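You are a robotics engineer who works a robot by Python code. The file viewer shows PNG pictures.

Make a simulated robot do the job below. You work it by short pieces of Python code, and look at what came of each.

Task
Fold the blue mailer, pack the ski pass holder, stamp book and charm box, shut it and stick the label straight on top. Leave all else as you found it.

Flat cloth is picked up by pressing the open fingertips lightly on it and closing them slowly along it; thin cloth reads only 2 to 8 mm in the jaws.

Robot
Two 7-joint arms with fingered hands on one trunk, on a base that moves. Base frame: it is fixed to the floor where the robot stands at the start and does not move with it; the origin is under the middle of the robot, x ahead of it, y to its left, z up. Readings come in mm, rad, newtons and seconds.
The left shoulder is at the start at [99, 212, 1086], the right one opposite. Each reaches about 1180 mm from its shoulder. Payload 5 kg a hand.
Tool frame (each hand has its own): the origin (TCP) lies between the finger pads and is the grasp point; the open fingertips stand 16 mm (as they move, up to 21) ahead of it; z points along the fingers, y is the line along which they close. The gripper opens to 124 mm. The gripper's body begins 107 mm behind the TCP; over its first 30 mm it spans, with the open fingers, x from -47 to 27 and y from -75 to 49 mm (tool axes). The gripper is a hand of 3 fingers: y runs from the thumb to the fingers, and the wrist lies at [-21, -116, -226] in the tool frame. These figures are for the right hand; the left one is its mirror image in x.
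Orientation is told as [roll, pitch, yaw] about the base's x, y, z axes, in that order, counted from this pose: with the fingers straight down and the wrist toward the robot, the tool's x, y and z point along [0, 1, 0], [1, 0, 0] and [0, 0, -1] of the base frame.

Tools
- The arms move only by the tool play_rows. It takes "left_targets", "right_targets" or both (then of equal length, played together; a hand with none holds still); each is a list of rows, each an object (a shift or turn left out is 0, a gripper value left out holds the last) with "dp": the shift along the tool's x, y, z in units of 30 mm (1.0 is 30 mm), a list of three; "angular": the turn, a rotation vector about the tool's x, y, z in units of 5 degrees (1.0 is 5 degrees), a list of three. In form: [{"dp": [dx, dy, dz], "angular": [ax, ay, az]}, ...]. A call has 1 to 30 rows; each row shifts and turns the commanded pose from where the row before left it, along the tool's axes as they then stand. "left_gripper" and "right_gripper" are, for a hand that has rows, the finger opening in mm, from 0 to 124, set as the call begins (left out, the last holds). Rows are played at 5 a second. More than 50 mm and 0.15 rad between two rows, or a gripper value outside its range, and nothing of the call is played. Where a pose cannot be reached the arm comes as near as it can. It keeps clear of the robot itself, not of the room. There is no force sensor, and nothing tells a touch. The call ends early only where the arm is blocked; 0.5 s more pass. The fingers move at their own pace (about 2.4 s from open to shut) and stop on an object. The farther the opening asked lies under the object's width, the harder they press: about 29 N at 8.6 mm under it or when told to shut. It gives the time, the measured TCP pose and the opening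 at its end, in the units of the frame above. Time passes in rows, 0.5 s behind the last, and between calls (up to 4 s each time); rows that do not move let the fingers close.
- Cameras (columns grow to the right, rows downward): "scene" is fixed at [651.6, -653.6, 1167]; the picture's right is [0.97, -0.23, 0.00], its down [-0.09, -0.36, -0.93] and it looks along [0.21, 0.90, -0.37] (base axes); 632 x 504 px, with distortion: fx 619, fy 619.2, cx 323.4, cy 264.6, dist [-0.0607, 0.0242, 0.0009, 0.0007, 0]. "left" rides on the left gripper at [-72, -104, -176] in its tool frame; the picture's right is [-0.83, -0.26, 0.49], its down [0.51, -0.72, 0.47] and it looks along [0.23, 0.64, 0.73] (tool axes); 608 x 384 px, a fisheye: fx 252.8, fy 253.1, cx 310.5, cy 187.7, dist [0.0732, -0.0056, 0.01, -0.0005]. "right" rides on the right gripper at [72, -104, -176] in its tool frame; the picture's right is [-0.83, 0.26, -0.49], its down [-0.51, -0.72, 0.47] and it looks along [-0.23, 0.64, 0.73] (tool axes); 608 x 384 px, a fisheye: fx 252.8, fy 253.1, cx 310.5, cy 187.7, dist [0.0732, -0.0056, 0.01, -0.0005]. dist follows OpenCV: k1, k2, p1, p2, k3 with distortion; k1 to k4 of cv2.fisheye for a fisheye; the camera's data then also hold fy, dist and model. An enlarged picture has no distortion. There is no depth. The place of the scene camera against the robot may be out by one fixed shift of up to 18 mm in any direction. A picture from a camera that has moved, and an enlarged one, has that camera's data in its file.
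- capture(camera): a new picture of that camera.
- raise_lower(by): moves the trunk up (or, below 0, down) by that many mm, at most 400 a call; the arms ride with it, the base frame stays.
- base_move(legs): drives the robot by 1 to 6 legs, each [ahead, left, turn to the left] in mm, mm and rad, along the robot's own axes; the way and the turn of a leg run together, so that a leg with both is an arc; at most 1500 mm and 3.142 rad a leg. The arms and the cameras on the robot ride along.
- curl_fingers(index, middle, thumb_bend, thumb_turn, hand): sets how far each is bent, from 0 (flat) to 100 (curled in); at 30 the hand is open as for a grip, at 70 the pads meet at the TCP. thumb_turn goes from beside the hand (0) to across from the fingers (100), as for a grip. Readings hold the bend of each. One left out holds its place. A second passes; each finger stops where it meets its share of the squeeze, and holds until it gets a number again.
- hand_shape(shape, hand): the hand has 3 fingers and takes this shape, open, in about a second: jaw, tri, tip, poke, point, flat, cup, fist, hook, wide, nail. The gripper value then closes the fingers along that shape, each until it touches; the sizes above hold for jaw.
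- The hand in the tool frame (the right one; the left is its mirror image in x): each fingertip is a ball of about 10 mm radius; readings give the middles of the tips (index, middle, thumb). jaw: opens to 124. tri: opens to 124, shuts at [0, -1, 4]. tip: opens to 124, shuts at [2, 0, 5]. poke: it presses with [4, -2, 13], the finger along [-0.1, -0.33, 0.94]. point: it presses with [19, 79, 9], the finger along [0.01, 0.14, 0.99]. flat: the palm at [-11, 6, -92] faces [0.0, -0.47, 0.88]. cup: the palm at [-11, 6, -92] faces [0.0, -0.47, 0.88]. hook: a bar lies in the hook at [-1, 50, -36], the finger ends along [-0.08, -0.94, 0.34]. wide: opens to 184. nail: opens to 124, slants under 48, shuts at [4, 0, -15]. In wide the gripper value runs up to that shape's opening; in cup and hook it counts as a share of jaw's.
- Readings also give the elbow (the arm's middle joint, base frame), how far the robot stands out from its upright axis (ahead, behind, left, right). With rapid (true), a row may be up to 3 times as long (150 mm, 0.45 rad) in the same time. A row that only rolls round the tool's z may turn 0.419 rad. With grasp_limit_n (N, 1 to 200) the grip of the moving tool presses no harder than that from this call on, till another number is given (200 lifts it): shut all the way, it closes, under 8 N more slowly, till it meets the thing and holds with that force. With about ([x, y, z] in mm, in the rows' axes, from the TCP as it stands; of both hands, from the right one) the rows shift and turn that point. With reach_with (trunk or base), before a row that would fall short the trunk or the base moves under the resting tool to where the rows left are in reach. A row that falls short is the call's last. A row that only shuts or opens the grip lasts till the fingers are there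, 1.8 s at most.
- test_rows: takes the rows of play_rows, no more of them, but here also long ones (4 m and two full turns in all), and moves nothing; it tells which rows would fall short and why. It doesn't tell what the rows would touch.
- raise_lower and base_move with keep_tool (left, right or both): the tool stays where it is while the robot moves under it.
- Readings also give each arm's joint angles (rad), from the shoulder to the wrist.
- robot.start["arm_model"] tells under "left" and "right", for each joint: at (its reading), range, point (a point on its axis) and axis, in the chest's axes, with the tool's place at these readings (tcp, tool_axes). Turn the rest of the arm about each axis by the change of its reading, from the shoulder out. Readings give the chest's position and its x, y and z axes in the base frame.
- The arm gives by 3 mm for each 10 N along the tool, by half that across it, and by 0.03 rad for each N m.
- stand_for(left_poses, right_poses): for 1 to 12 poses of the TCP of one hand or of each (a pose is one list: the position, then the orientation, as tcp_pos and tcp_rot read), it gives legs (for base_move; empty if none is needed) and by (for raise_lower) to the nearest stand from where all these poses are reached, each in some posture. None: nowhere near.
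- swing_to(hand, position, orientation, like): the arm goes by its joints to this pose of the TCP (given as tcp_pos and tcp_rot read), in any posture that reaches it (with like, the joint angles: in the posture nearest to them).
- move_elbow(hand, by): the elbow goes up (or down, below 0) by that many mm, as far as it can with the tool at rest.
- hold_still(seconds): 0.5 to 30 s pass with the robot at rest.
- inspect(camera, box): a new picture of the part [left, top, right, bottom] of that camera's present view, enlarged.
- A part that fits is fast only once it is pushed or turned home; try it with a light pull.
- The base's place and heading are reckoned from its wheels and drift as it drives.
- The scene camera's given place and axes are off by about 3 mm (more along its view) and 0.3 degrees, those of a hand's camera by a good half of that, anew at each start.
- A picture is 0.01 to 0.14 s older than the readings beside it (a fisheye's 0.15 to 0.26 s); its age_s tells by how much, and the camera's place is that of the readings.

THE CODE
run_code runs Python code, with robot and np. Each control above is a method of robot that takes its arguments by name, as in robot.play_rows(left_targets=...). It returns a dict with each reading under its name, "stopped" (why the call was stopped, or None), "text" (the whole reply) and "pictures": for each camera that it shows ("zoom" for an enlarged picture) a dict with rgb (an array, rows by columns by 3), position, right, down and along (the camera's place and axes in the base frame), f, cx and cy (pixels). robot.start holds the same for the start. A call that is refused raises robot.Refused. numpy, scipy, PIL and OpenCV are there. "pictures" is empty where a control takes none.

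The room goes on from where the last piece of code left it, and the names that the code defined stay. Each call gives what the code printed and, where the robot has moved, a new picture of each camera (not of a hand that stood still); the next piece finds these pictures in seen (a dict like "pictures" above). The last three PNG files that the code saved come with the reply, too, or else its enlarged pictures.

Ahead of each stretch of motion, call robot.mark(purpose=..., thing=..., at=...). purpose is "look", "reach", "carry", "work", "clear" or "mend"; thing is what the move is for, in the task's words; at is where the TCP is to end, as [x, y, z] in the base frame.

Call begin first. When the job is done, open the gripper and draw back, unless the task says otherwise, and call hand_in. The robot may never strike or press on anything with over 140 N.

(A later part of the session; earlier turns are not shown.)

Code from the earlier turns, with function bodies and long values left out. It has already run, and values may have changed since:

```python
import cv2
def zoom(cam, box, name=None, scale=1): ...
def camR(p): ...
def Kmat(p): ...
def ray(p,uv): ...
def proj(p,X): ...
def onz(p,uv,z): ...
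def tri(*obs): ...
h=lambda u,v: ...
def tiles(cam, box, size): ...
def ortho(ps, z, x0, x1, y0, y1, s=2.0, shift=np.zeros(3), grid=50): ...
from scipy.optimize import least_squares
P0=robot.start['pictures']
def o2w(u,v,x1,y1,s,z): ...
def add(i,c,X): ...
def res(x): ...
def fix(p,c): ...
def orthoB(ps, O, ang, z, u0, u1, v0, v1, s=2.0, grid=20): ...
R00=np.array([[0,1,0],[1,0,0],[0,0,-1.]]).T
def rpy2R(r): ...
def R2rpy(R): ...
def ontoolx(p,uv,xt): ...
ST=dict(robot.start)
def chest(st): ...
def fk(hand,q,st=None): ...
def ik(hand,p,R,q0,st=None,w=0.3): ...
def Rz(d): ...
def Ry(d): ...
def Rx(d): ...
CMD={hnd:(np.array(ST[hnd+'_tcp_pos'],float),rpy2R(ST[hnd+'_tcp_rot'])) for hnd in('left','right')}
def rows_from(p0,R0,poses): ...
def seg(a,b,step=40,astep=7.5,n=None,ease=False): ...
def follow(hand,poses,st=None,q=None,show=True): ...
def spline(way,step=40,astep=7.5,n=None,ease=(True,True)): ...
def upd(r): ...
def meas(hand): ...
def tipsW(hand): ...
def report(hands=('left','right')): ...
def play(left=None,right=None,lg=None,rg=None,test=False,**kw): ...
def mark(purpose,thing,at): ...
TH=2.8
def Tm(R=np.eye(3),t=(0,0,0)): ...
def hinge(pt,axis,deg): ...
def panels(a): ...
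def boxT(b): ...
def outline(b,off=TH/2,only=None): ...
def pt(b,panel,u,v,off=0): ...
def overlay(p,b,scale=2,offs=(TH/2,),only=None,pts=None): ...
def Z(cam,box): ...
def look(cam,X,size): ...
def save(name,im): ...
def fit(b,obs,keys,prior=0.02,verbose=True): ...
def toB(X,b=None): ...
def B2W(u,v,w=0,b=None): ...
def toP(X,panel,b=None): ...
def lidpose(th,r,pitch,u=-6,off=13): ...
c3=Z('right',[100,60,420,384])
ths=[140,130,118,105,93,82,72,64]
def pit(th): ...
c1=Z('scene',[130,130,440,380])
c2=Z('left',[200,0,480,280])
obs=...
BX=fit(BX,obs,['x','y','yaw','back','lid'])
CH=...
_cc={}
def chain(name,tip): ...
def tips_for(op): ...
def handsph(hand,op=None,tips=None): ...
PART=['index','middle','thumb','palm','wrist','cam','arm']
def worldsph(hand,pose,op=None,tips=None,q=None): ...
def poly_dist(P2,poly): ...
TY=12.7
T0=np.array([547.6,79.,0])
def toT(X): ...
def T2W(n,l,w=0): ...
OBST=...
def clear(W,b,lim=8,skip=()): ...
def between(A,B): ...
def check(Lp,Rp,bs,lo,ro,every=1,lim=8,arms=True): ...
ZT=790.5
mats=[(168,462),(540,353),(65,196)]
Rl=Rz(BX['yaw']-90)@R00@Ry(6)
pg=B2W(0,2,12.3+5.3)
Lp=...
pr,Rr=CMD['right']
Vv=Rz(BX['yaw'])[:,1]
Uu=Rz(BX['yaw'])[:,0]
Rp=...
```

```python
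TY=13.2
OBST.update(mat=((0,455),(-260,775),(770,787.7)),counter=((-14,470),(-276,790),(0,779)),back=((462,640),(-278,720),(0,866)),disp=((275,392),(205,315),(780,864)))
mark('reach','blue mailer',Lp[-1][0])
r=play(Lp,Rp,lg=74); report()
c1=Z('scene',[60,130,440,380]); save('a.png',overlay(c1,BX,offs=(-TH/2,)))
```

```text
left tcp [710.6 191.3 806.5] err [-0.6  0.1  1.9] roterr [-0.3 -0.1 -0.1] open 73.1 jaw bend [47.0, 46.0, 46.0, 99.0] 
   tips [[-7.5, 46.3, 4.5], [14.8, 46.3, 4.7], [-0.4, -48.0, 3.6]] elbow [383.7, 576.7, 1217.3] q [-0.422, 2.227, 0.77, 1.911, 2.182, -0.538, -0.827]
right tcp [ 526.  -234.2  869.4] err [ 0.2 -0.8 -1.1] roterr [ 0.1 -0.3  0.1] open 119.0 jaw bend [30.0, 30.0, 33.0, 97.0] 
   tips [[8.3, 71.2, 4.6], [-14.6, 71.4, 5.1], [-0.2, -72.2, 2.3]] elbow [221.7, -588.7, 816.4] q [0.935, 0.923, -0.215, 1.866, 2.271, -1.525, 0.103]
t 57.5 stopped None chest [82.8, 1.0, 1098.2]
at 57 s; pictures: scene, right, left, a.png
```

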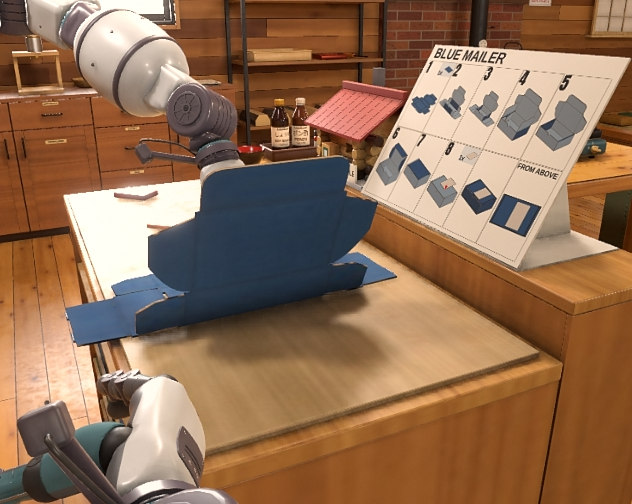

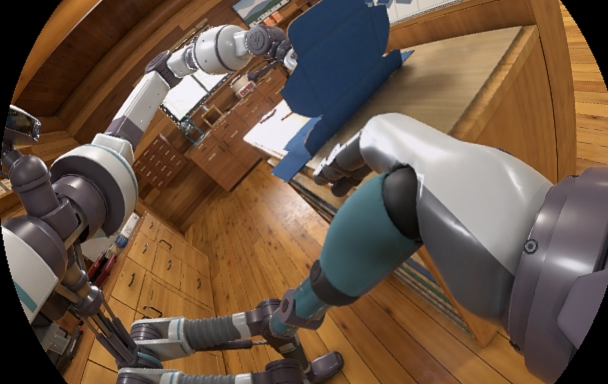

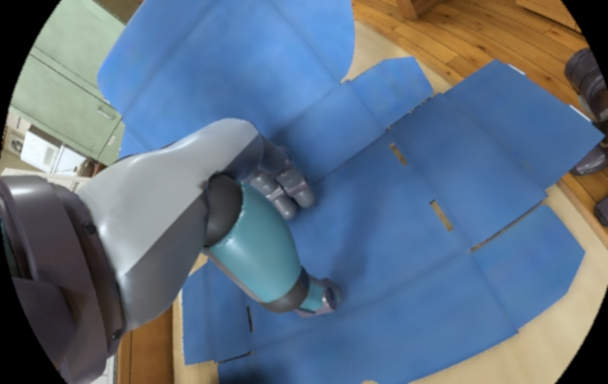

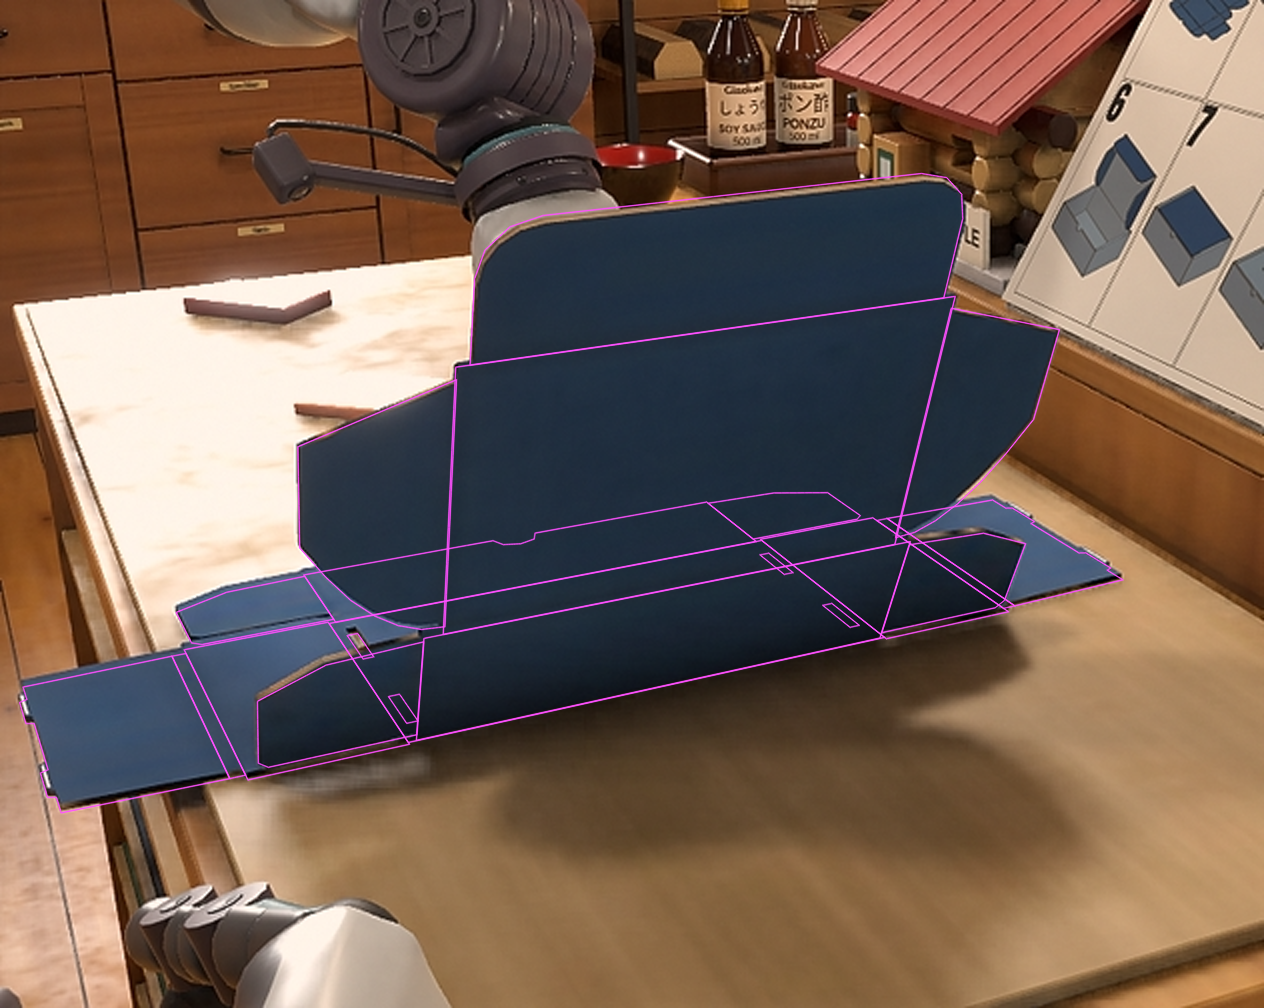

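```python
pg,Rg=CMD['left']; b0=dict(BX); c0=toT([BX['x'],BX['y'],0])[0]
def dragpose(n,l,yaw):
    c=T2W(n,l); D=Rz(yaw-b0['yaw']); return (np.r_[c[:2],0]+D@(pg-np.array([b0['x'],b0['y'],0])),D@Rg)
def boxfrom(pose):
    D=pose[1]@Rg.T; c=pose[0]-D@(pg-np.array([b0['x'],b0['y'],0])); b=dict(b0); b.update(x=c[0],y=c[1],yaw=b0['yaw']+np.degrees(np.arctan2(D[1,0],D[0,0]))); return b
print(c0)
DP=spline([CMD['left'],dragpose(176,20,20),dragpose(152,-32,42),dragpose(112,-72,74),dragpose(73,-90,TY+90)],step=18,astep=5.5)
bs=[boxfrom(p) for p in DP]
for b in bs[::2]:
    X=np.vstack([np.linspace(P,np.roll(P,-1,0),6).reshape(-1,3) for P in outline(b).values()]); Y=toT(X)
    bx=np.array(OBST['disp']); print(round(b['yaw']),round(np.linalg.norm(np.maximum(0,np.maximum(bx[:,0]-Y,Y-bx[:,1])),axis=1).min()),round(Y[:,0].max()),end=' | ')
print(); check(DP,None,bs,74,124,4)
mark('carry','blue mailer',DP[-1][0])
r=play(DP[:7]); report(['left'])
BX=bs[6]
c1=Z('scene',[40,130,440,450]); save('a.png',overlay(c1,BX,offs=(-TH/2,)))
```

```text
[184.9  69.9   0. ]
15 11 427 | 19 39 423 | 28 50 415 | 39 61 397 | 50 58 372 | 60 54 337 | 71 76 309 | 81 85 284 | 92 105 264 | 101 143 242 | 
0 L {'base:index': -2, 'base:middle': 0, 'base:thumb': 0, 'back:middle': 6, 'mat:index': 1, 'mat:middle': 3, 'mat:thumb': 3} R {} LR (310, 'index', 'middle') 
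4 L {'base:index': -2, 'base:middle': 0, 'base:thumb': 0, 'back:middle': 6, 'mat:index': 1, 'mat:middle': 3, 'mat:thumb': 3} R {} LR (257, 'index', 'middle') 
8 L {'base:index': -2, 'base:middle': 0, 'base:thumb': 0, 'back:middle': 6, 'mat:index': 1, 'mat:middle': 3, 'mat:thumb': 3} R {} LR (223, 'palm', 'middle') 
12 L {'base:index': -2, 'base:middle': 0, 'base:thumb': 0, 'back:middle': 6, 'mat:index': 1, 'mat:middle': 3, 'mat:thumb': 3} R {} LR (158, 'cam', 'index') 
16 L {'base:index': -2, 'base:middle': 0, 'base:thumb': 0, 'back:middle': 6, 'mat:index': 1, 'mat:middle': 3, 'mat:thumb': 3} R {} LR (106, 'cam', 'index') 
19 L {'base:index': -2, 'base:middle': 0, 'base:thumb': 0, 'back:middle': 6, 'mat:index': 1, 'mat:middle': 3, 'mat:thumb': 3} R {} LR (89, 'cam', 'index') ikerr 13 0
ql [-1.07, 2.57, 1.57, 2.21, 0.83, -1.78, 1.75] [ 516.4  443.1 1033.3] qr [0.94, 0.92, -0.21, 1.86, 2.27, -1.53, 0.11] [ 221.2 -587.9  816.2]
left tcp [703.8  89.7 807.6] err [ 0.1 -0.6  3. ] roterr [-0.4 -0.3  0.2] open 74.2 jaw bend [45.0, 46.0, 46.0, 100.0] 
   tips [[-8.6, 47.9, 4.5], [14.8, 46.3, 4.7], [0.0, -47.6, 2.4]] elbow [437.4, 487.5, 1287.7] q [-0.323, 2.484, 0.663, 2.072, 1.187, -0.374, 0.712]
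t 59.5 stopped None chest [82.3, -0.5, 1095.0]
at 60 s; pictures: scene, left, a.png
```

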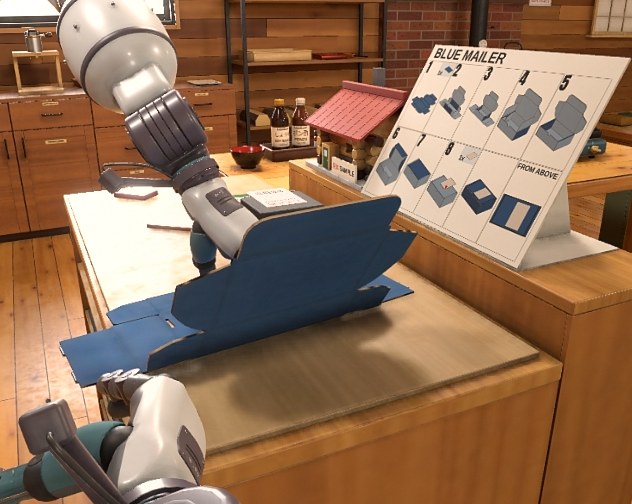

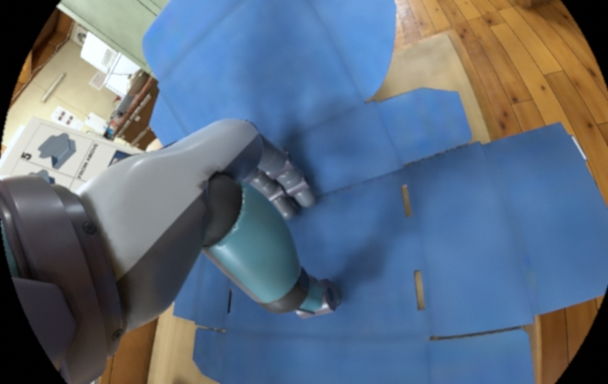

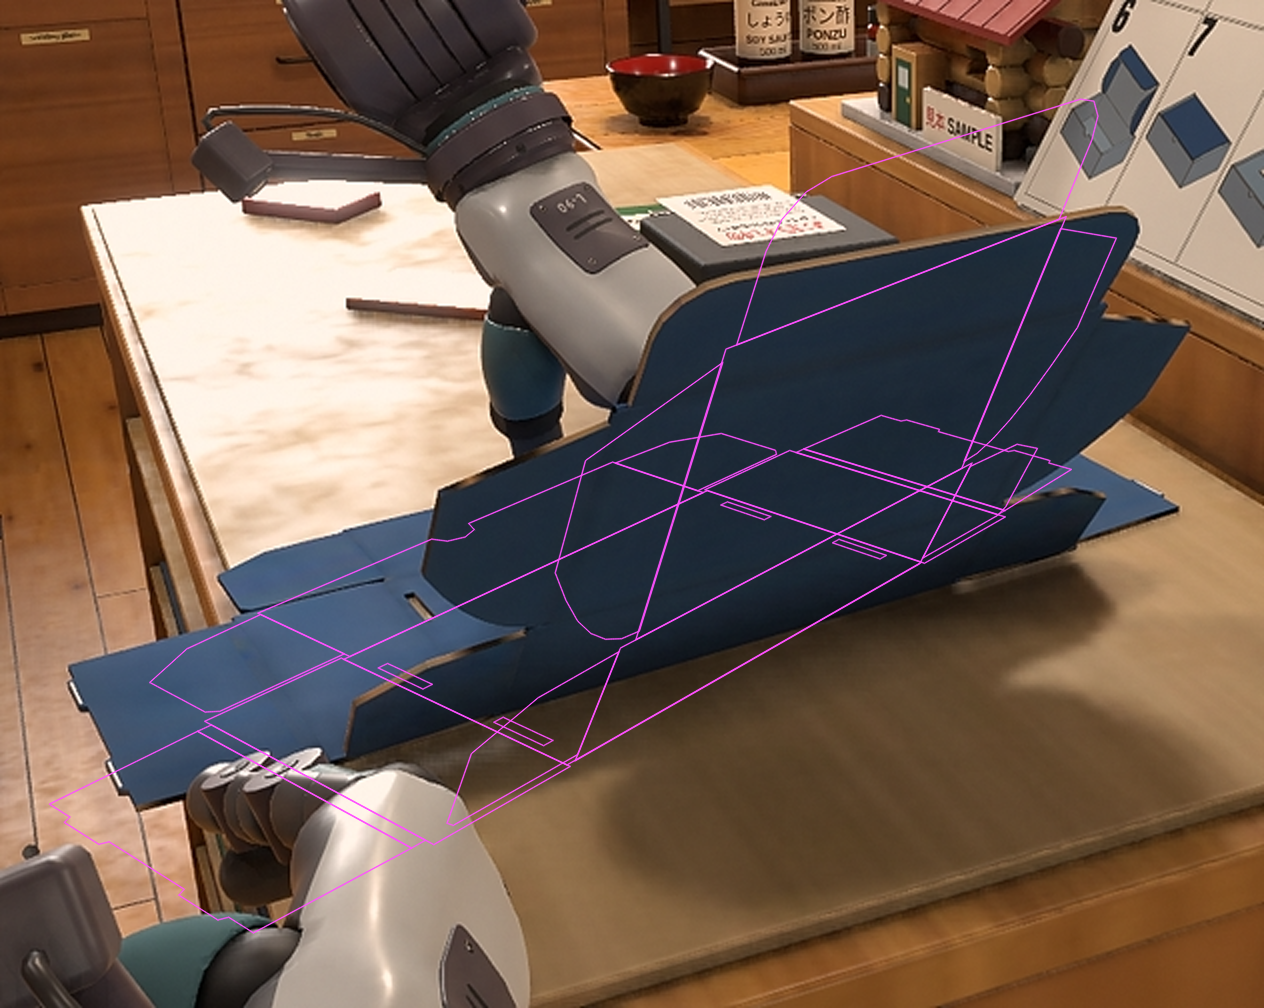

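```python
c2=Z('left',[170,60,608,384])
bb=dict(b0); bb.update(x=BX['x'],y=BX['y'],yaw=20)
obs=[(c1,'wR',-151,-233.5,-1,(439,493)),(c1,'wR',-151,-187,-1,(423,573)),(c1,'wL',151,-233.5,-1,(1190,325)),(c1,'beL',167.3,-111.7,-1,(1104,497)),(c1,'beR',-167.3,-111.7,-1,(354,704)),(c1,'iL',239,-61,1,(1178,508)),(c1,'iR',-239,61,1,(69,666)),(c1,'feR',-167.3,111.7,1,(219,575))]
BX=fit(bb,obs,['x','y','yaw','back','lid'])
print(toB(tipsW('left')))
c3=Z('left',[255,155,365,330])
save('a.png',overlay(c2,BX,1.6)); save('b.png',overlay(c3,None,1.6))
c4=Z('scene',[170,225,250,290]); save('c.png',overlay(c4,None,1.5))
```

```text
{'x': 717.7, 'y': 108.7, 'yaw': 19.3, 'back': 54.4, 'lid': 2.5} res [0.3 1.1 0.7 1.1 0.2 1.2 0.7 0.8]
[[-10.6 -61.2  13.6]
 [ 10.7 -51.7  15.8]
 [-35.4  31.4  15.7]]
at 60 s; pictures: a.png, b.png, c.png
```

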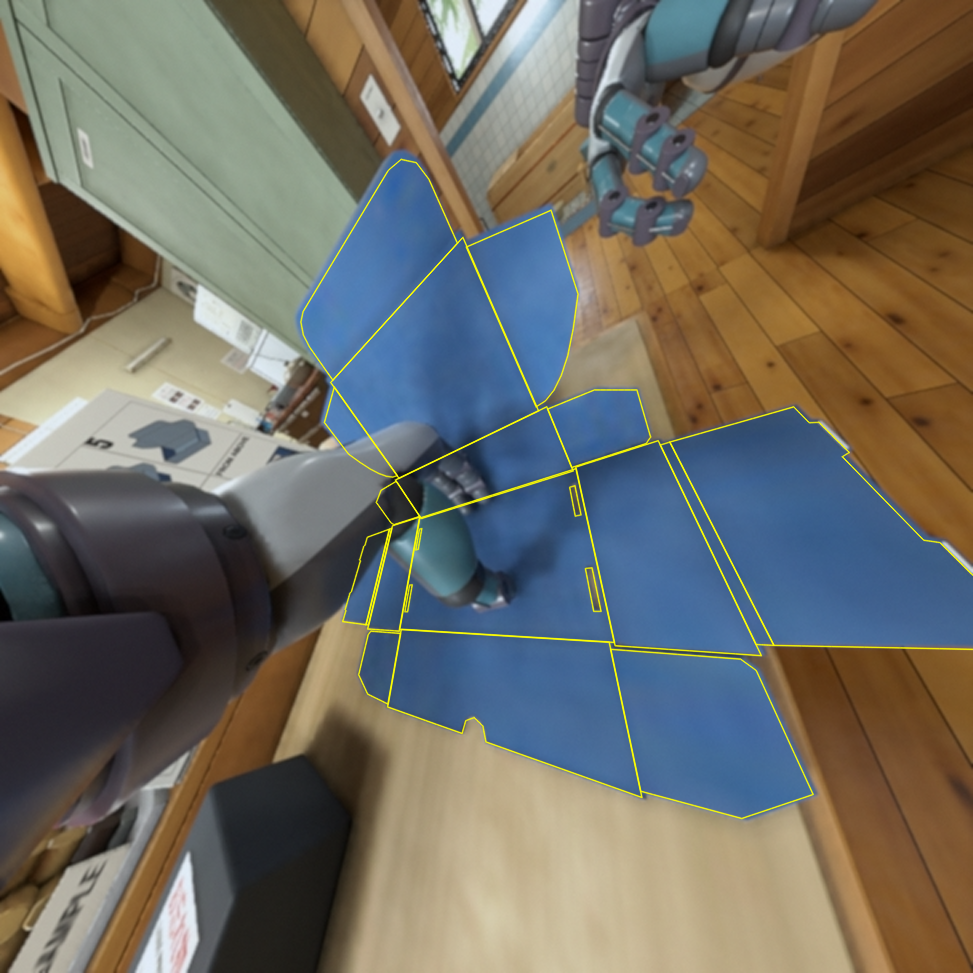

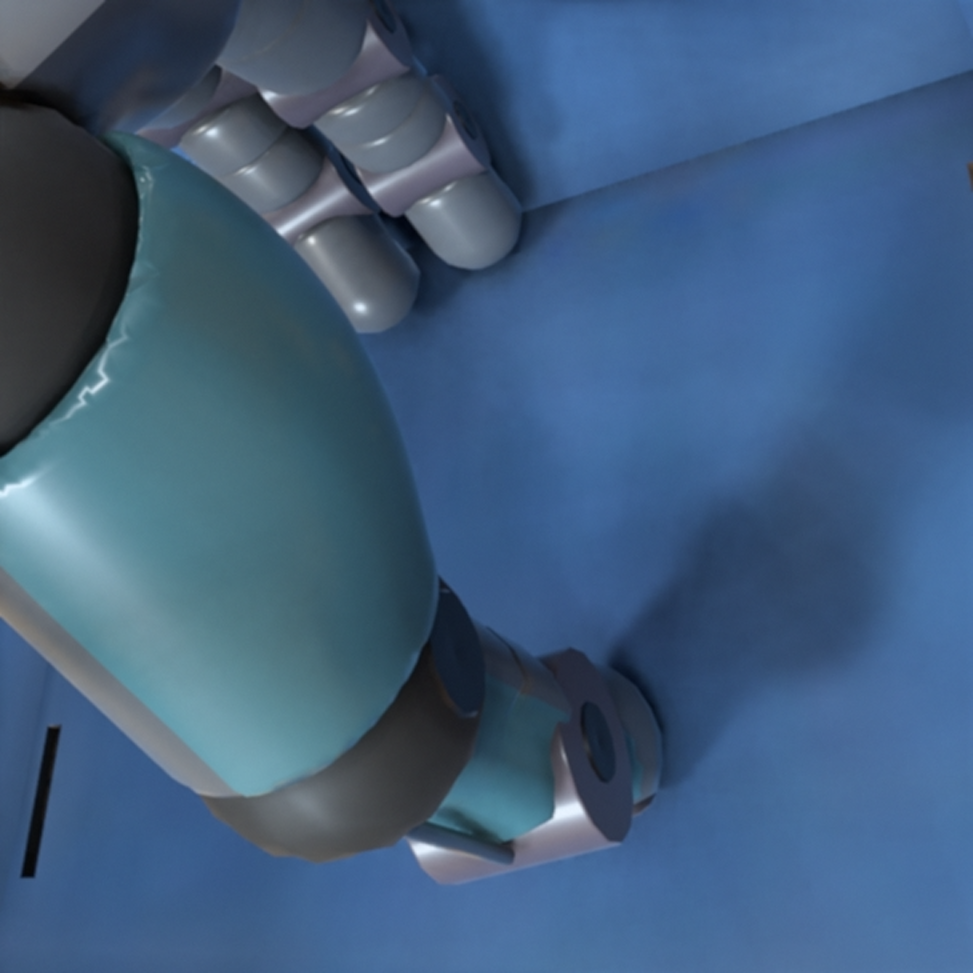

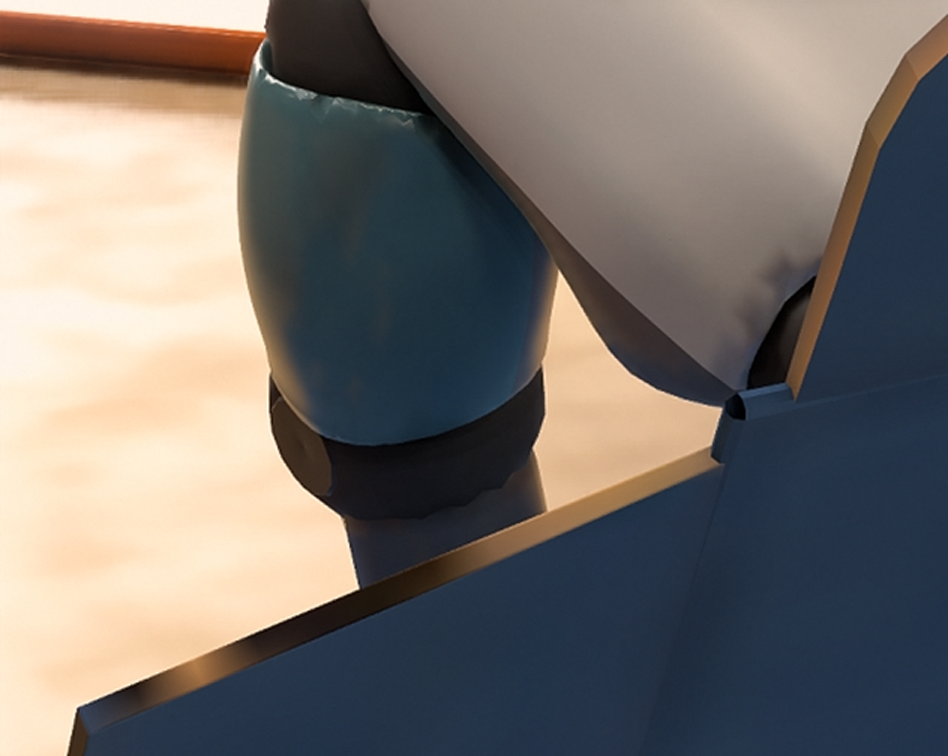

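```python
BX.update(back=63.4,lid=3)
c0=toT([BX['x'],BX['y'],0])[0]; print(c0)
def bxT(n,l,psi,**k):
    c=T2W(n,l); b=dict(BX); b.update(x=c[0],y=c[1],yaw=TY+psi); b.update(k); return b
for off in(20,35):
    gp=lambda b,back=0:(B2W(-222,-12,-0.5,b)-back*(Rz(b['yaw']+off)@[1,0,0]),Rz(b['yaw']+off)@Ry(-90)@R00)
    pa,Ra=gp(BX,45)
    Rp=spline([CMD['right'],(pa+[-10,-60,15],Rz(TY+40)@Ry(-60)@Rx(20)@R00),(pa,Ra),gp(BX)],step=25)
    way=[gp(BX)]+[gp(bxT(*a)) for a in[(150,-50,20),(108,-95,38),(76,-116,55),(70,-108,72),(73,-92,90)]]
    GP=spline(way,step=30,astep=5.5)
    print(off,len(Rp),len(GP)); q=follow('right',Rp,show=5); follow('right',GP,q=q,show=5)
    play(None,Rp+GP[1::2],test=True)
```

```text
[172.4  -9.9   0. ]
20 20 18
0 [0.91, 0.93, -0.2, 1.91, 2.26, -1.47, 0.07] err 0.0 elbow [ 212.1 -592.7  814. ] wrist [ 616.9 -451.4  925.7]
5 [0.57, 1.0, -0.13, 2.23, 2.2, -0.87, -0.49] err 0.0 elbow [ 118.  -612.   818.6] wrist [ 491.1 -382.4  884.7]
10 [0.36, 0.85, -0.19, 2.35, 2.32, -0.53, -1.33] err 0.0 elbow [  45.2 -566.7  764.3] wrist [ 404.6 -311.2  807.4]
15 [0.16, 0.43, -0.29, 2.29, 2.82, -0.5, -2.47] err 0.0 elbow [ -70.3 -403.6  676.9] wrist [ 323.3 -201.4  698.9]
19 [0.24, 0.25, -0.36, 2.19, 2.84, -0.54, -2.65] err 0.0 elbow [ -49.9 -320.4  639.9] wrist [ 351.1 -135.2  674.2]
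0 [0.25, 0.29, -0.33, 2.18, 2.83, -0.56, -2.58] err 0.0 elbow [ -43.4 -337.5  642.3] wrist [ 359.3 -155.6  674.2]
5 [0.38, 0.55, -0.1, 1.99, 2.84, -0.95, -2.02] err 0.0 elbow [  29.5 -458.6  677.3] wrist [ 458.  -346.   674.1]
10 [0.71, 0.59, -0.1, 1.59, 2.81, -1.49, -1.59] err 0.0 elbow [ 165.6 -473.9  686.7] wrist [ 608.  -453.7  674.1]
15 [1.18, 0.38, -0.22, 1.03, 2.71, -1.99, -1.28] err 0.0 elbow [ 361.8 -384.   720.8] wrist [ 801.6 -410.   674.2]
17 [1.31, 0.44, -0.5, 0.91, 2.86, -2.01, -1.37] err 8.4 elbow [ 398.7 -401.1  760.1] wrist [ 833.6 -388.1  676.9]
right hand would fall short: row 29 (row 29: joint 5, 6 at its end (1 is at the shoulder); short by 11.0 mm and 0.052 rad; the last pose is in reach with the trunk moved by -50.0 mm; with reach_with the robot looks for a place from which the rows are in reach)
right fingertips at the last pose, as now bent (base frame): [[693.0, -208.0, 860.0], [711.0, -195.0, 861.0], [701.0, -206.0, 717.0]]
35 19 18
0 [0.91, 0.94, -0.2, 1.9, 2.27, -1.47, 0.07] err 0.0 elbow [ 212.2 -593.   814.4] wrist [ 617.5 -452.9  925.9]
5 [0.58, 1.01, -0.12, 2.2, 2.22, -0.9, -0.49] err 0.0 elbow [ 119.9 -614.   821.9] wrist [ 498.8 -393.7  887.1]
10 [0.37, 0.86, -0.17, 2.33, 2.33, -0.55, -1.29] err 0.0 elbow [  51.3 -571.3  768.5] wrist [ 415.4 -322.5  811.1]
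15 [0.27, 0.47, -0.31, 2.19, 2.84, -0.67, -2.36] err 0.0 elbow [ -20.6 -419.6  667.3] wrist [ 371.6 -213.9  678.7]
18 [0.36, 0.39, -0.37, 2.13, 2.79, -0.63, -2.37] err 0.0 elbow [   9.4 -382.3  643.5] wrist [ 397.8 -171.4  674.1]
0 [0.37, 0.42, -0.35, 2.12, 2.79, -0.67, -2.31] err 0.0 elbow [  15.7 -395.5  647.6] wrist [ 407.4 -190.   674.1]
5 [0.52, 0.61, -0.18, 1.88, 2.83, -1.14, -1.86] err 0.0 elbow [  89.4 -479.6  685. ] wrist [ 515.6 -359.   674.1]
10 [0.86, 0.57, -0.2, 1.46, 2.82, -1.7, -1.45] err 0.0 elbow [ 223.6 -465.5  695.5] wrist [ 665.4 -439.7  674.1]
15 [1.26, 0.46, -0.46, 1.01, 2.86, -2.01, -1.25] err 27.9 elbow [ 379.1 -409.2  747.6] wrist [ 816.6 -386.3  681.6]
17 [1.3, 0.43, -0.5, 0.95, 2.86, -2.01, -1.21] err 46.2 elbow [ 398.7 -395.3  756.8] wrist [ 835.  -367.6  684.8]
right hand would fall short: row 27, 28 (row 27: joint 5, 6 at its end (1 is at the shoulder); short by 34.0 mm and 0.157 rad; the last pose is in reach with the trunk moved by -150.0 mm; with reach_with the robot looks for a place from which the rows are in reach)
right fingertips at the last pose, as now bent (base frame): [[693.0, -210.0, 861.0], [708.0, -193.0, 862.0], [700.0, -206.0, 718.0]]
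at 60 s; pictures: scene
```

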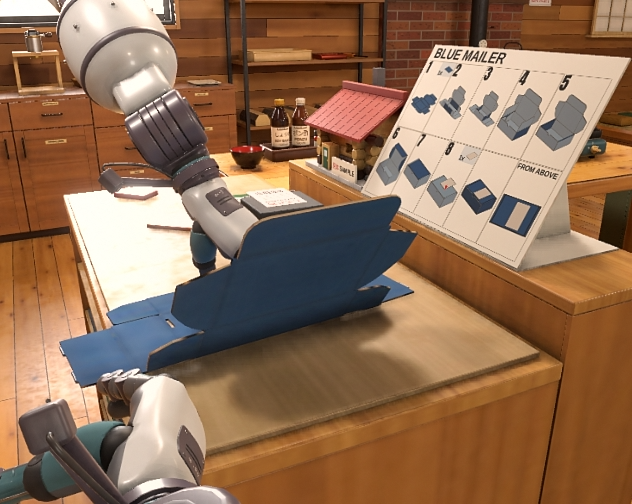

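```python
off=0
gp=lambda b,back=0:(B2W(-222,-15,-0.5,b)-back*(Rz(b['yaw']+off)@[1,0,0]),Rz(b['yaw']+off)@Ry(-90)@R00)
pa,Ra=gp(BX,48)
Rp=spline([CMD['right'],(pa+[-5,-75,25],Rz(TY+25)@Ry(-60)@Rx(20)@R00),(pa,Ra),gp(BX)],step=25)
bw=[bxT(*a) for a in[(150,-50,20),(108,-95,38),(76,-116,55),(70,-108,72),(73,-92,90)]]
GP=spline([gp(BX)]+[gp(b) for b in bw],step=30,astep=5.5)
def boxfromR(pose):
    yaw=np.degrees(np.arctan2(pose[1][1,2],pose[1][0,2]))-off; c=pose[0]-Rz(yaw)@[-222,-15,0]; b=dict(BX); b.update(x=c[0],y=c[1],yaw=yaw); return b
RPIN=Rz(TY-90)@R00@Ry(5)
pl,Rl=CMD['left']
Lp=spline([CMD['left'],(pl+[0,0,14]+Rz(BX['yaw'])@[0,14,0],Rl),(T2W(125,5,45),RPIN)],step=12,astep=4)
check(Lp,Rp,BX,74,[124,114,104,94,84,74,64,54,44],3)
play(Lp,Rp,test=True)
L2=seg(Lp[-1],(T2W(95,-60,42),RPIN),n=len(GP))
check(L2,GP,[boxfromR(p) for p in GP],74,0,3)
play(None,Rp[1::2]+[Rp[-1]]+GP,test=True)
```

```text
0 L {'base:index': 2, 'base:middle': 4, 'base:thumb': 4, 'back:index': 4, 'back:middle': 6, 'mat:index': 5, 'mat:middle': 7, 'mat:thumb': 7} R {} LR (237, 'index', 'middle') 
3 L {} R {} LR (229, 'index', 'middle') 
6 L {} R {} LR (214, 'index', 'middle') 
9 L {} R {} LR (200, 'index', 'middle') 
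12 L {} R {} LR (192, 'index', 'middle') 
15 L {} R {} LR (186, 'index', 'middle') 
18 L {} R {} LR (164, 'index', 'middle') 
20 L {} R {} LR (137, 'index', 'middle') 
ql [-0.32, 2.35, 0.73, 2.04, 2.13, -0.46, -0.61] [ 401.   536.2 1264.7] qr [0.09, -0.03, -0.33, 2.21, 2.8, -0.53, -2.96] [-120.7 -186.7  657.1]
right hand would fall short: row 17, 19 (row 17: the arm would meet the robot's body; short by 4.0 mm and 0.052 rad; another posture of the arm reaches the last pose; with reach_with the robot looks for a place from which the rows are in reach)
left fingertips at the last pose, as now bent (base frame): [[670.0, 64.0, 829.0], [693.0, 70.0, 831.0], [658.0, 160.0, 832.0]]
right fingertips at the last pose, as now bent (base frame): [[513.0, 30.0, 860.0], [522.0, 9.0, 861.0], [514.0, 22.0, 717.0]]
0 L {} R {'iR:index': -2, 'iR:middle': -1, 'iR:thumb': -3} LR (141, 'index', 'middle') 
3 L {} R {'iR:index': -2, 'iR:middle': -1, 'iR:thumb': -3} LR (164, 'index', 'index') 
6 L {} R {'iR:index': -2, 'iR:middle': -1, 'iR:thumb': -3} LR (207, 'index', 'index') 
9 L {} R {'iR:index': -2, 'iR:middle': -1, 'iR:thumb': -3} LR (238, 'index', 'index') 
12 L {} R {'iR:index': -2, 'iR:middle': -1, 'iR:thumb': -3} LR (221, 'index', 'middle') 
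15 L {} R {'iR:index': -2, 'iR:middle': -1, 'iR:thumb': -3} LR (189, 'middle', 'middle') 
17 L {} R {'iR:index': -2, 'iR:middle': -1, 'iR:thumb': -3} LR (171, 'middle', 'middle') 
ql [-0.37, 2.46, 0.8, 2.07, 1.94, -0.4, -0.32] [ 437.3  493.9 1271.3] qr [1.11, 0.36, -0.11, 1.11, 2.61, -1.8, -1.38] [ 337.2 -378.   701.5]
right hand would fall short: row 9, 10, 11 (row 9: the arm would meet the robot's body; short by 14.0 mm and 0.175 rad; another posture of the arm reaches the last pose; with reach_with the robot looks for a place from which the rows are in reach)
right fingertips at the last pose, as now bent (base frame): [[695.0, -204.0, 861.0], [718.0, -198.0, 862.0], [704.0, -205.0, 718.0]]
at 60 s; pictures: scene
```

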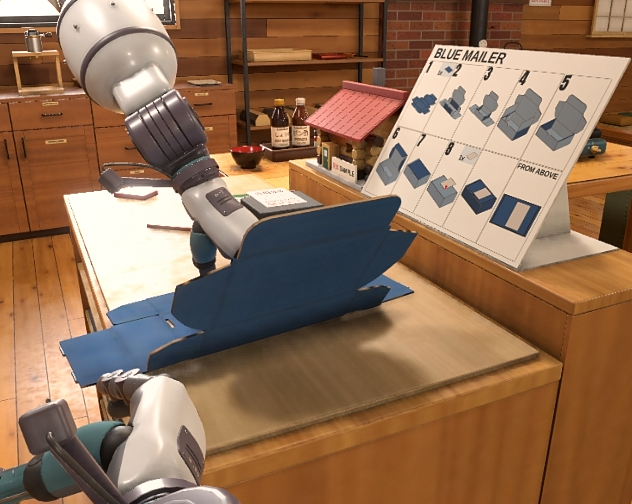

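```python
off=14
pa,Ra=gp(BX,45)
Rp=spline([CMD['right'],(pa+[-5,-75,25],Rz(TY+35)@Ry(-60)@Rx(20)@R00),(pa,Ra),gp(BX)],step=25)
bw=[bxT(*a) for a in[(150,-50,20),(108,-95,38),(76,-116,55),(70,-108,72),(72,-94,87)]]
GP=spline([gp(BX)]+[gp(b) for b in bw],step=30,astep=5.5)
play(Lp,Rp,test=True)
play(None,Rp[1::2]+[Rp[-1]]+GP,test=True)
L2=seg(Lp[-1],(T2W(95,-60,42),RPIN),n=len(GP))
check(L2,GP,[boxfromR(p) for p in GP],74,0,2,lim=15,arms=False)
```

```text
every row is in reach
left fingertips at the last pose, as now bent (base frame): [[670.0, 64.0, 829.0], [693.0, 70.0, 831.0], [658.0, 160.0, 832.0]]
right fingertips at the last pose, as now bent (base frame): [[511.0, 30.0, 860.0], [525.0, 11.0, 861.0], [514.0, 22.0, 717.0]]
every row is in reach
right fingertips at the last pose, as now bent (base frame): [[684.0, -211.0, 860.0], [704.0, -201.0, 861.0], [692.0, -210.0, 717.0]]
0 L {} R {'iR:index': -2, 'iR:middle': -1, 'iR:thumb': -3} LR (137, 'index', 'middle') 
2 L {} R {'iR:index': -2, 'iR:middle': -1, 'iR:thumb': -3} LR (152, 'index', 'middle') 
4 L {} R {'iR:index': -2, 'iR:middle': -1, 'iR:thumb': -3} LR (177, 'index', 'middle') 
6 L {} R {'iR:index': -2, 'iR:middle': -1, 'iR:thumb': -3} LR (208, 'index', 'middle') 
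8 L {} R {'iR:index': -2, 'iR:middle': -1, 'iR:thumb': -3} LR (231, 'index', 'middle') 
10 L {} R {'iR:index': -2, 'iR:middle': -1, 'iR:thumb': -3} LR (227, 'index', 'middle') 
12 L {} R {'iR:index': -2, 'iR:middle': -1, 'iR:thumb': -3} LR (213, 'index', 'middle') 
14 L {} R {'iR:index': -2, 'iR:middle': -1, 'iR:thumb': -3} LR (191, 'middle', 'middle') 
16 L {} R {'iR:index': -2, 'iR:middle': -1, 'iR:thumb': -3} LR (172, 'middle', 'middle')
at 60 s; pictures: scene
```

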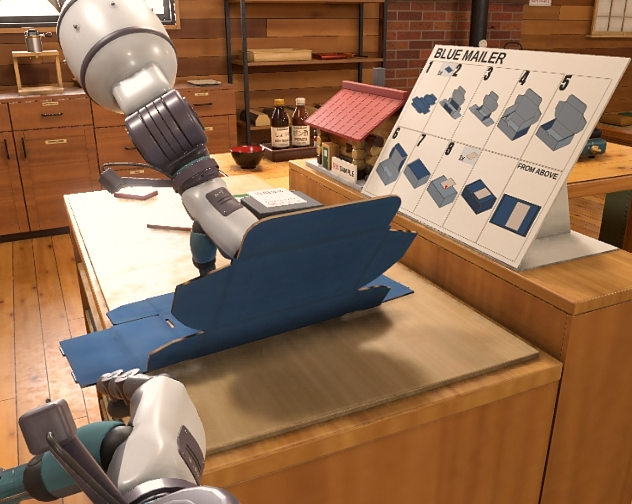

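```python
mark('reach','blue mailer',Rp[-1][0])
r=play(Lp,Rp,rg=40); report()
c1=Z('scene',[20,290,190,426]); c2=Z('left',[170,20,608,384])
save('a.png',overlay(c1,BX,1.5,pts=tipsW('right'))); save('b.png',overlay(c2,BX,1.6,pts=tipsW('right')))
```

```text
left tcp [667.6 112.3 834.5] err [-0.6 -0.1 -1. ] roterr [-0.  0.  0.] open 73.0 jaw bend [46.0, 46.0, 47.0, 99.0] 
   tips [[-9.6, 46.0, 5.3], [14.8, 46.3, 4.7], [0.0, -47.6, 2.4]] elbow [399.1, 558.8, 1221.5] q [-0.452, 2.269, 0.902, 2.039, 1.953, -0.559, -0.489]
right tcp [512.7  22.3 788. ] err [-0.4  1.  -2. ] roterr [ 0.  -0.1 -0. ] open 39.1 jaw bend [57.0, 57.0, 58.0, 100.0] 
   tips [[8.4, 30.7, 4.6], [-15.8, 29.6, 4.9], [-0.3, -31.4, 3.6]] elbow [-95.1, -220.3, 642.8] q [0.145, 0.038, -0.248, 2.19, 2.548, -0.606, -2.489]
t 66.4 stopped None chest [83.1, -0.3, 1097.7]
at 66 s; pictures: scene, right, left, a.png, b.png
```

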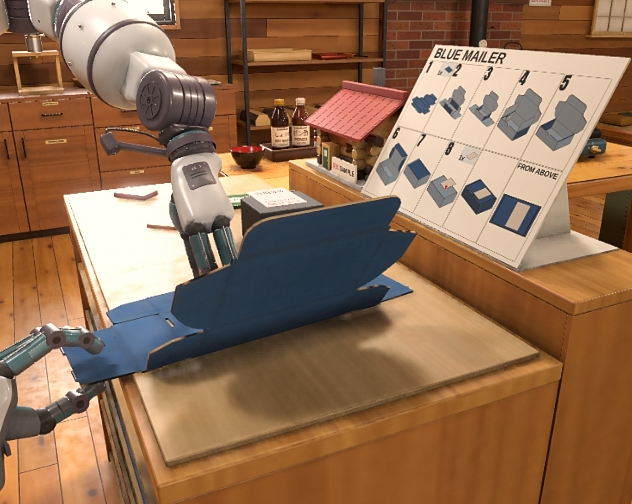

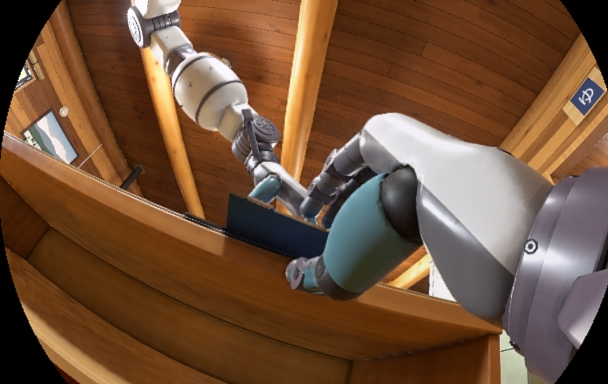

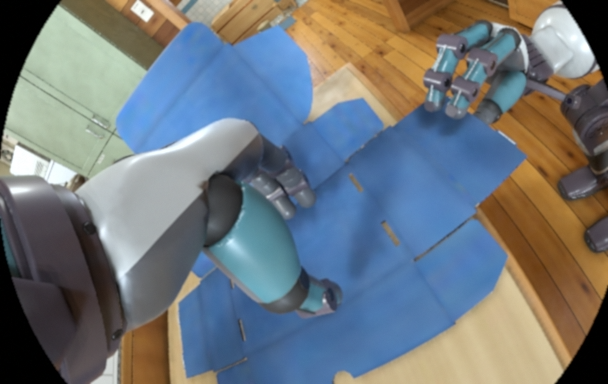

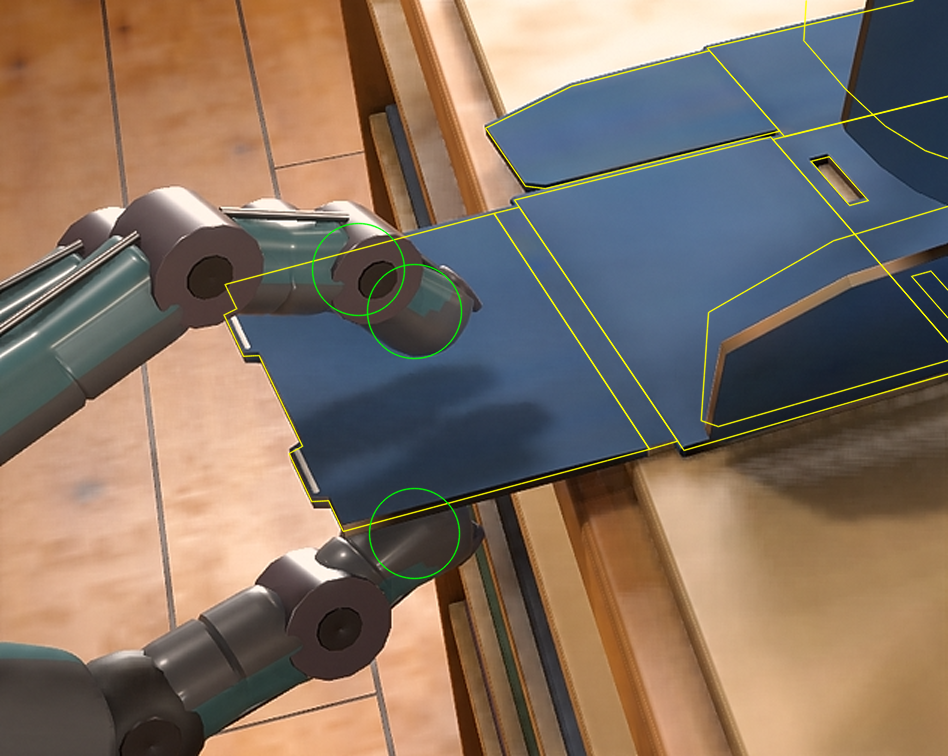

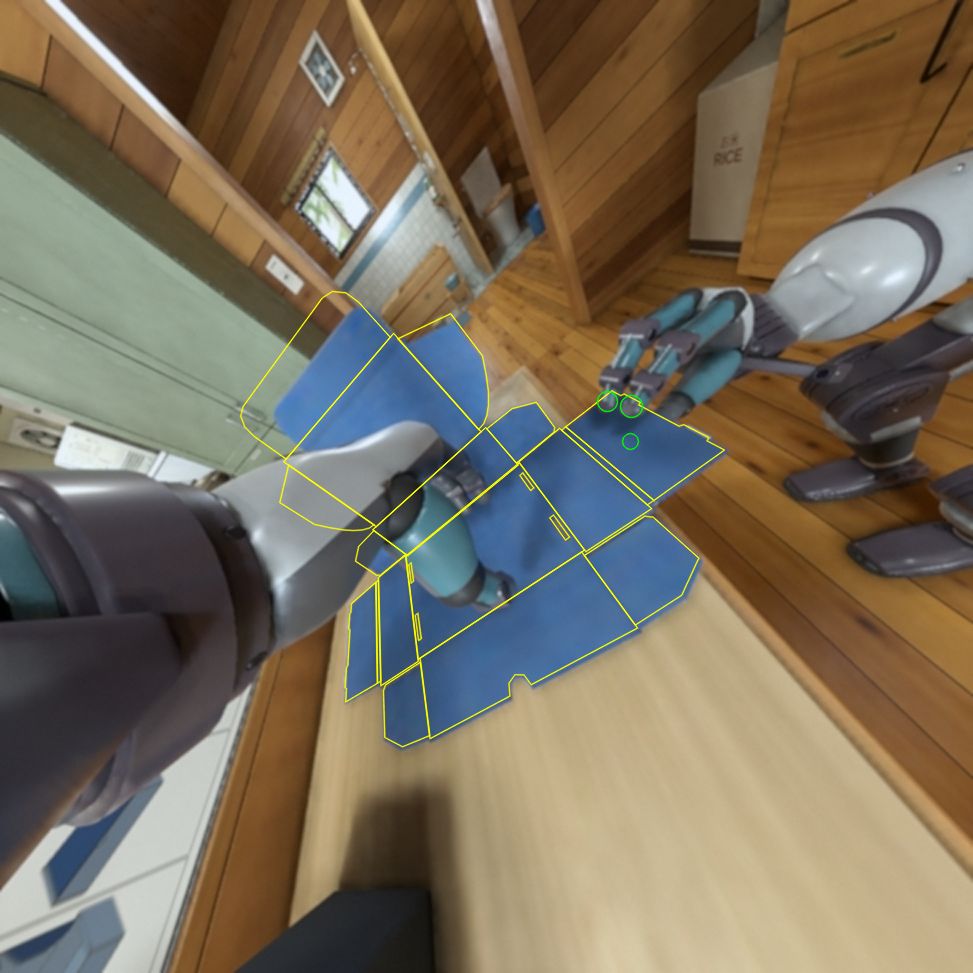

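```python
BX.update(back=54.4,lid=2.5)
mark('carry','blue mailer',GP[-1][0])
p,R=CMD['right']
r=play(None,[(p+[0,0,1],R)],rg=0); report(['right'])
GP=[(p+[0,0,1],R) for p,R in GP]
r=play(L2,GP); report()
BX=boxfromR(GP[-1])
c1=Z('scene',[40,130,500,500]); c2=Z('left',[170,20,608,384])
save('a.png',overlay(c1,BX,2)); save('b.png',overlay(c2,BX,2))
```

```text
right tcp [513.1  21.8 789.5] err [ 0.   0.5 -1.5] roterr [ 0.  -0.2  0.1] open 1.7 jaw bend [70.0, 70.0, 69.0, 100.0] 
   tips [[9.6, 8.2, 4.2], [-15.7, 10.4, 4.0], [-0.5, -10.6, 3.6]] elbow [-94.3, -220.9, 647.5] q [0.143, 0.04, -0.248, 2.194, 2.546, -0.602, -2.485]
t 68.3 stopped None chest [83.1, -0.3, 1097.7]
left tcp [651.7  41.8 831.4] err [-2.1 -0.5 -1.1] roterr [-0.  0.  0.] open 73.1 jaw bend [46.0, 46.0, 47.0, 99.0] 
   tips [[-9.6, 46.0, 5.3], [14.8, 46.3, 4.7], [0.0, -47.6, 2.4]] elbow [438.1, 509.6, 1254.8] q [-0.422, 2.421, 0.867, 2.072, 1.847, -0.452, -0.262]
right tcp [ 691.6 -211.8  791.8] err [-1.6  0.1  0.8] roterr [ 0.  -0.3 -0.2] open 0.0 jaw bend [70.0, 71.0, 70.0, 100.0] 
   tips [[6.4, 7.5, 3.7], [-16.9, 8.2, 3.4], [-0.2, -9.0, 2.4]] elbow [367.0, -366.0, 715.1] q [1.18, 0.339, -0.133, 1.014, 2.628, -1.97, -1.279]
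t 72.5 stopped None chest [83.1, -0.5, 1097.6]
at 72 s; pictures: scene, right, left, a.png, b.png
```

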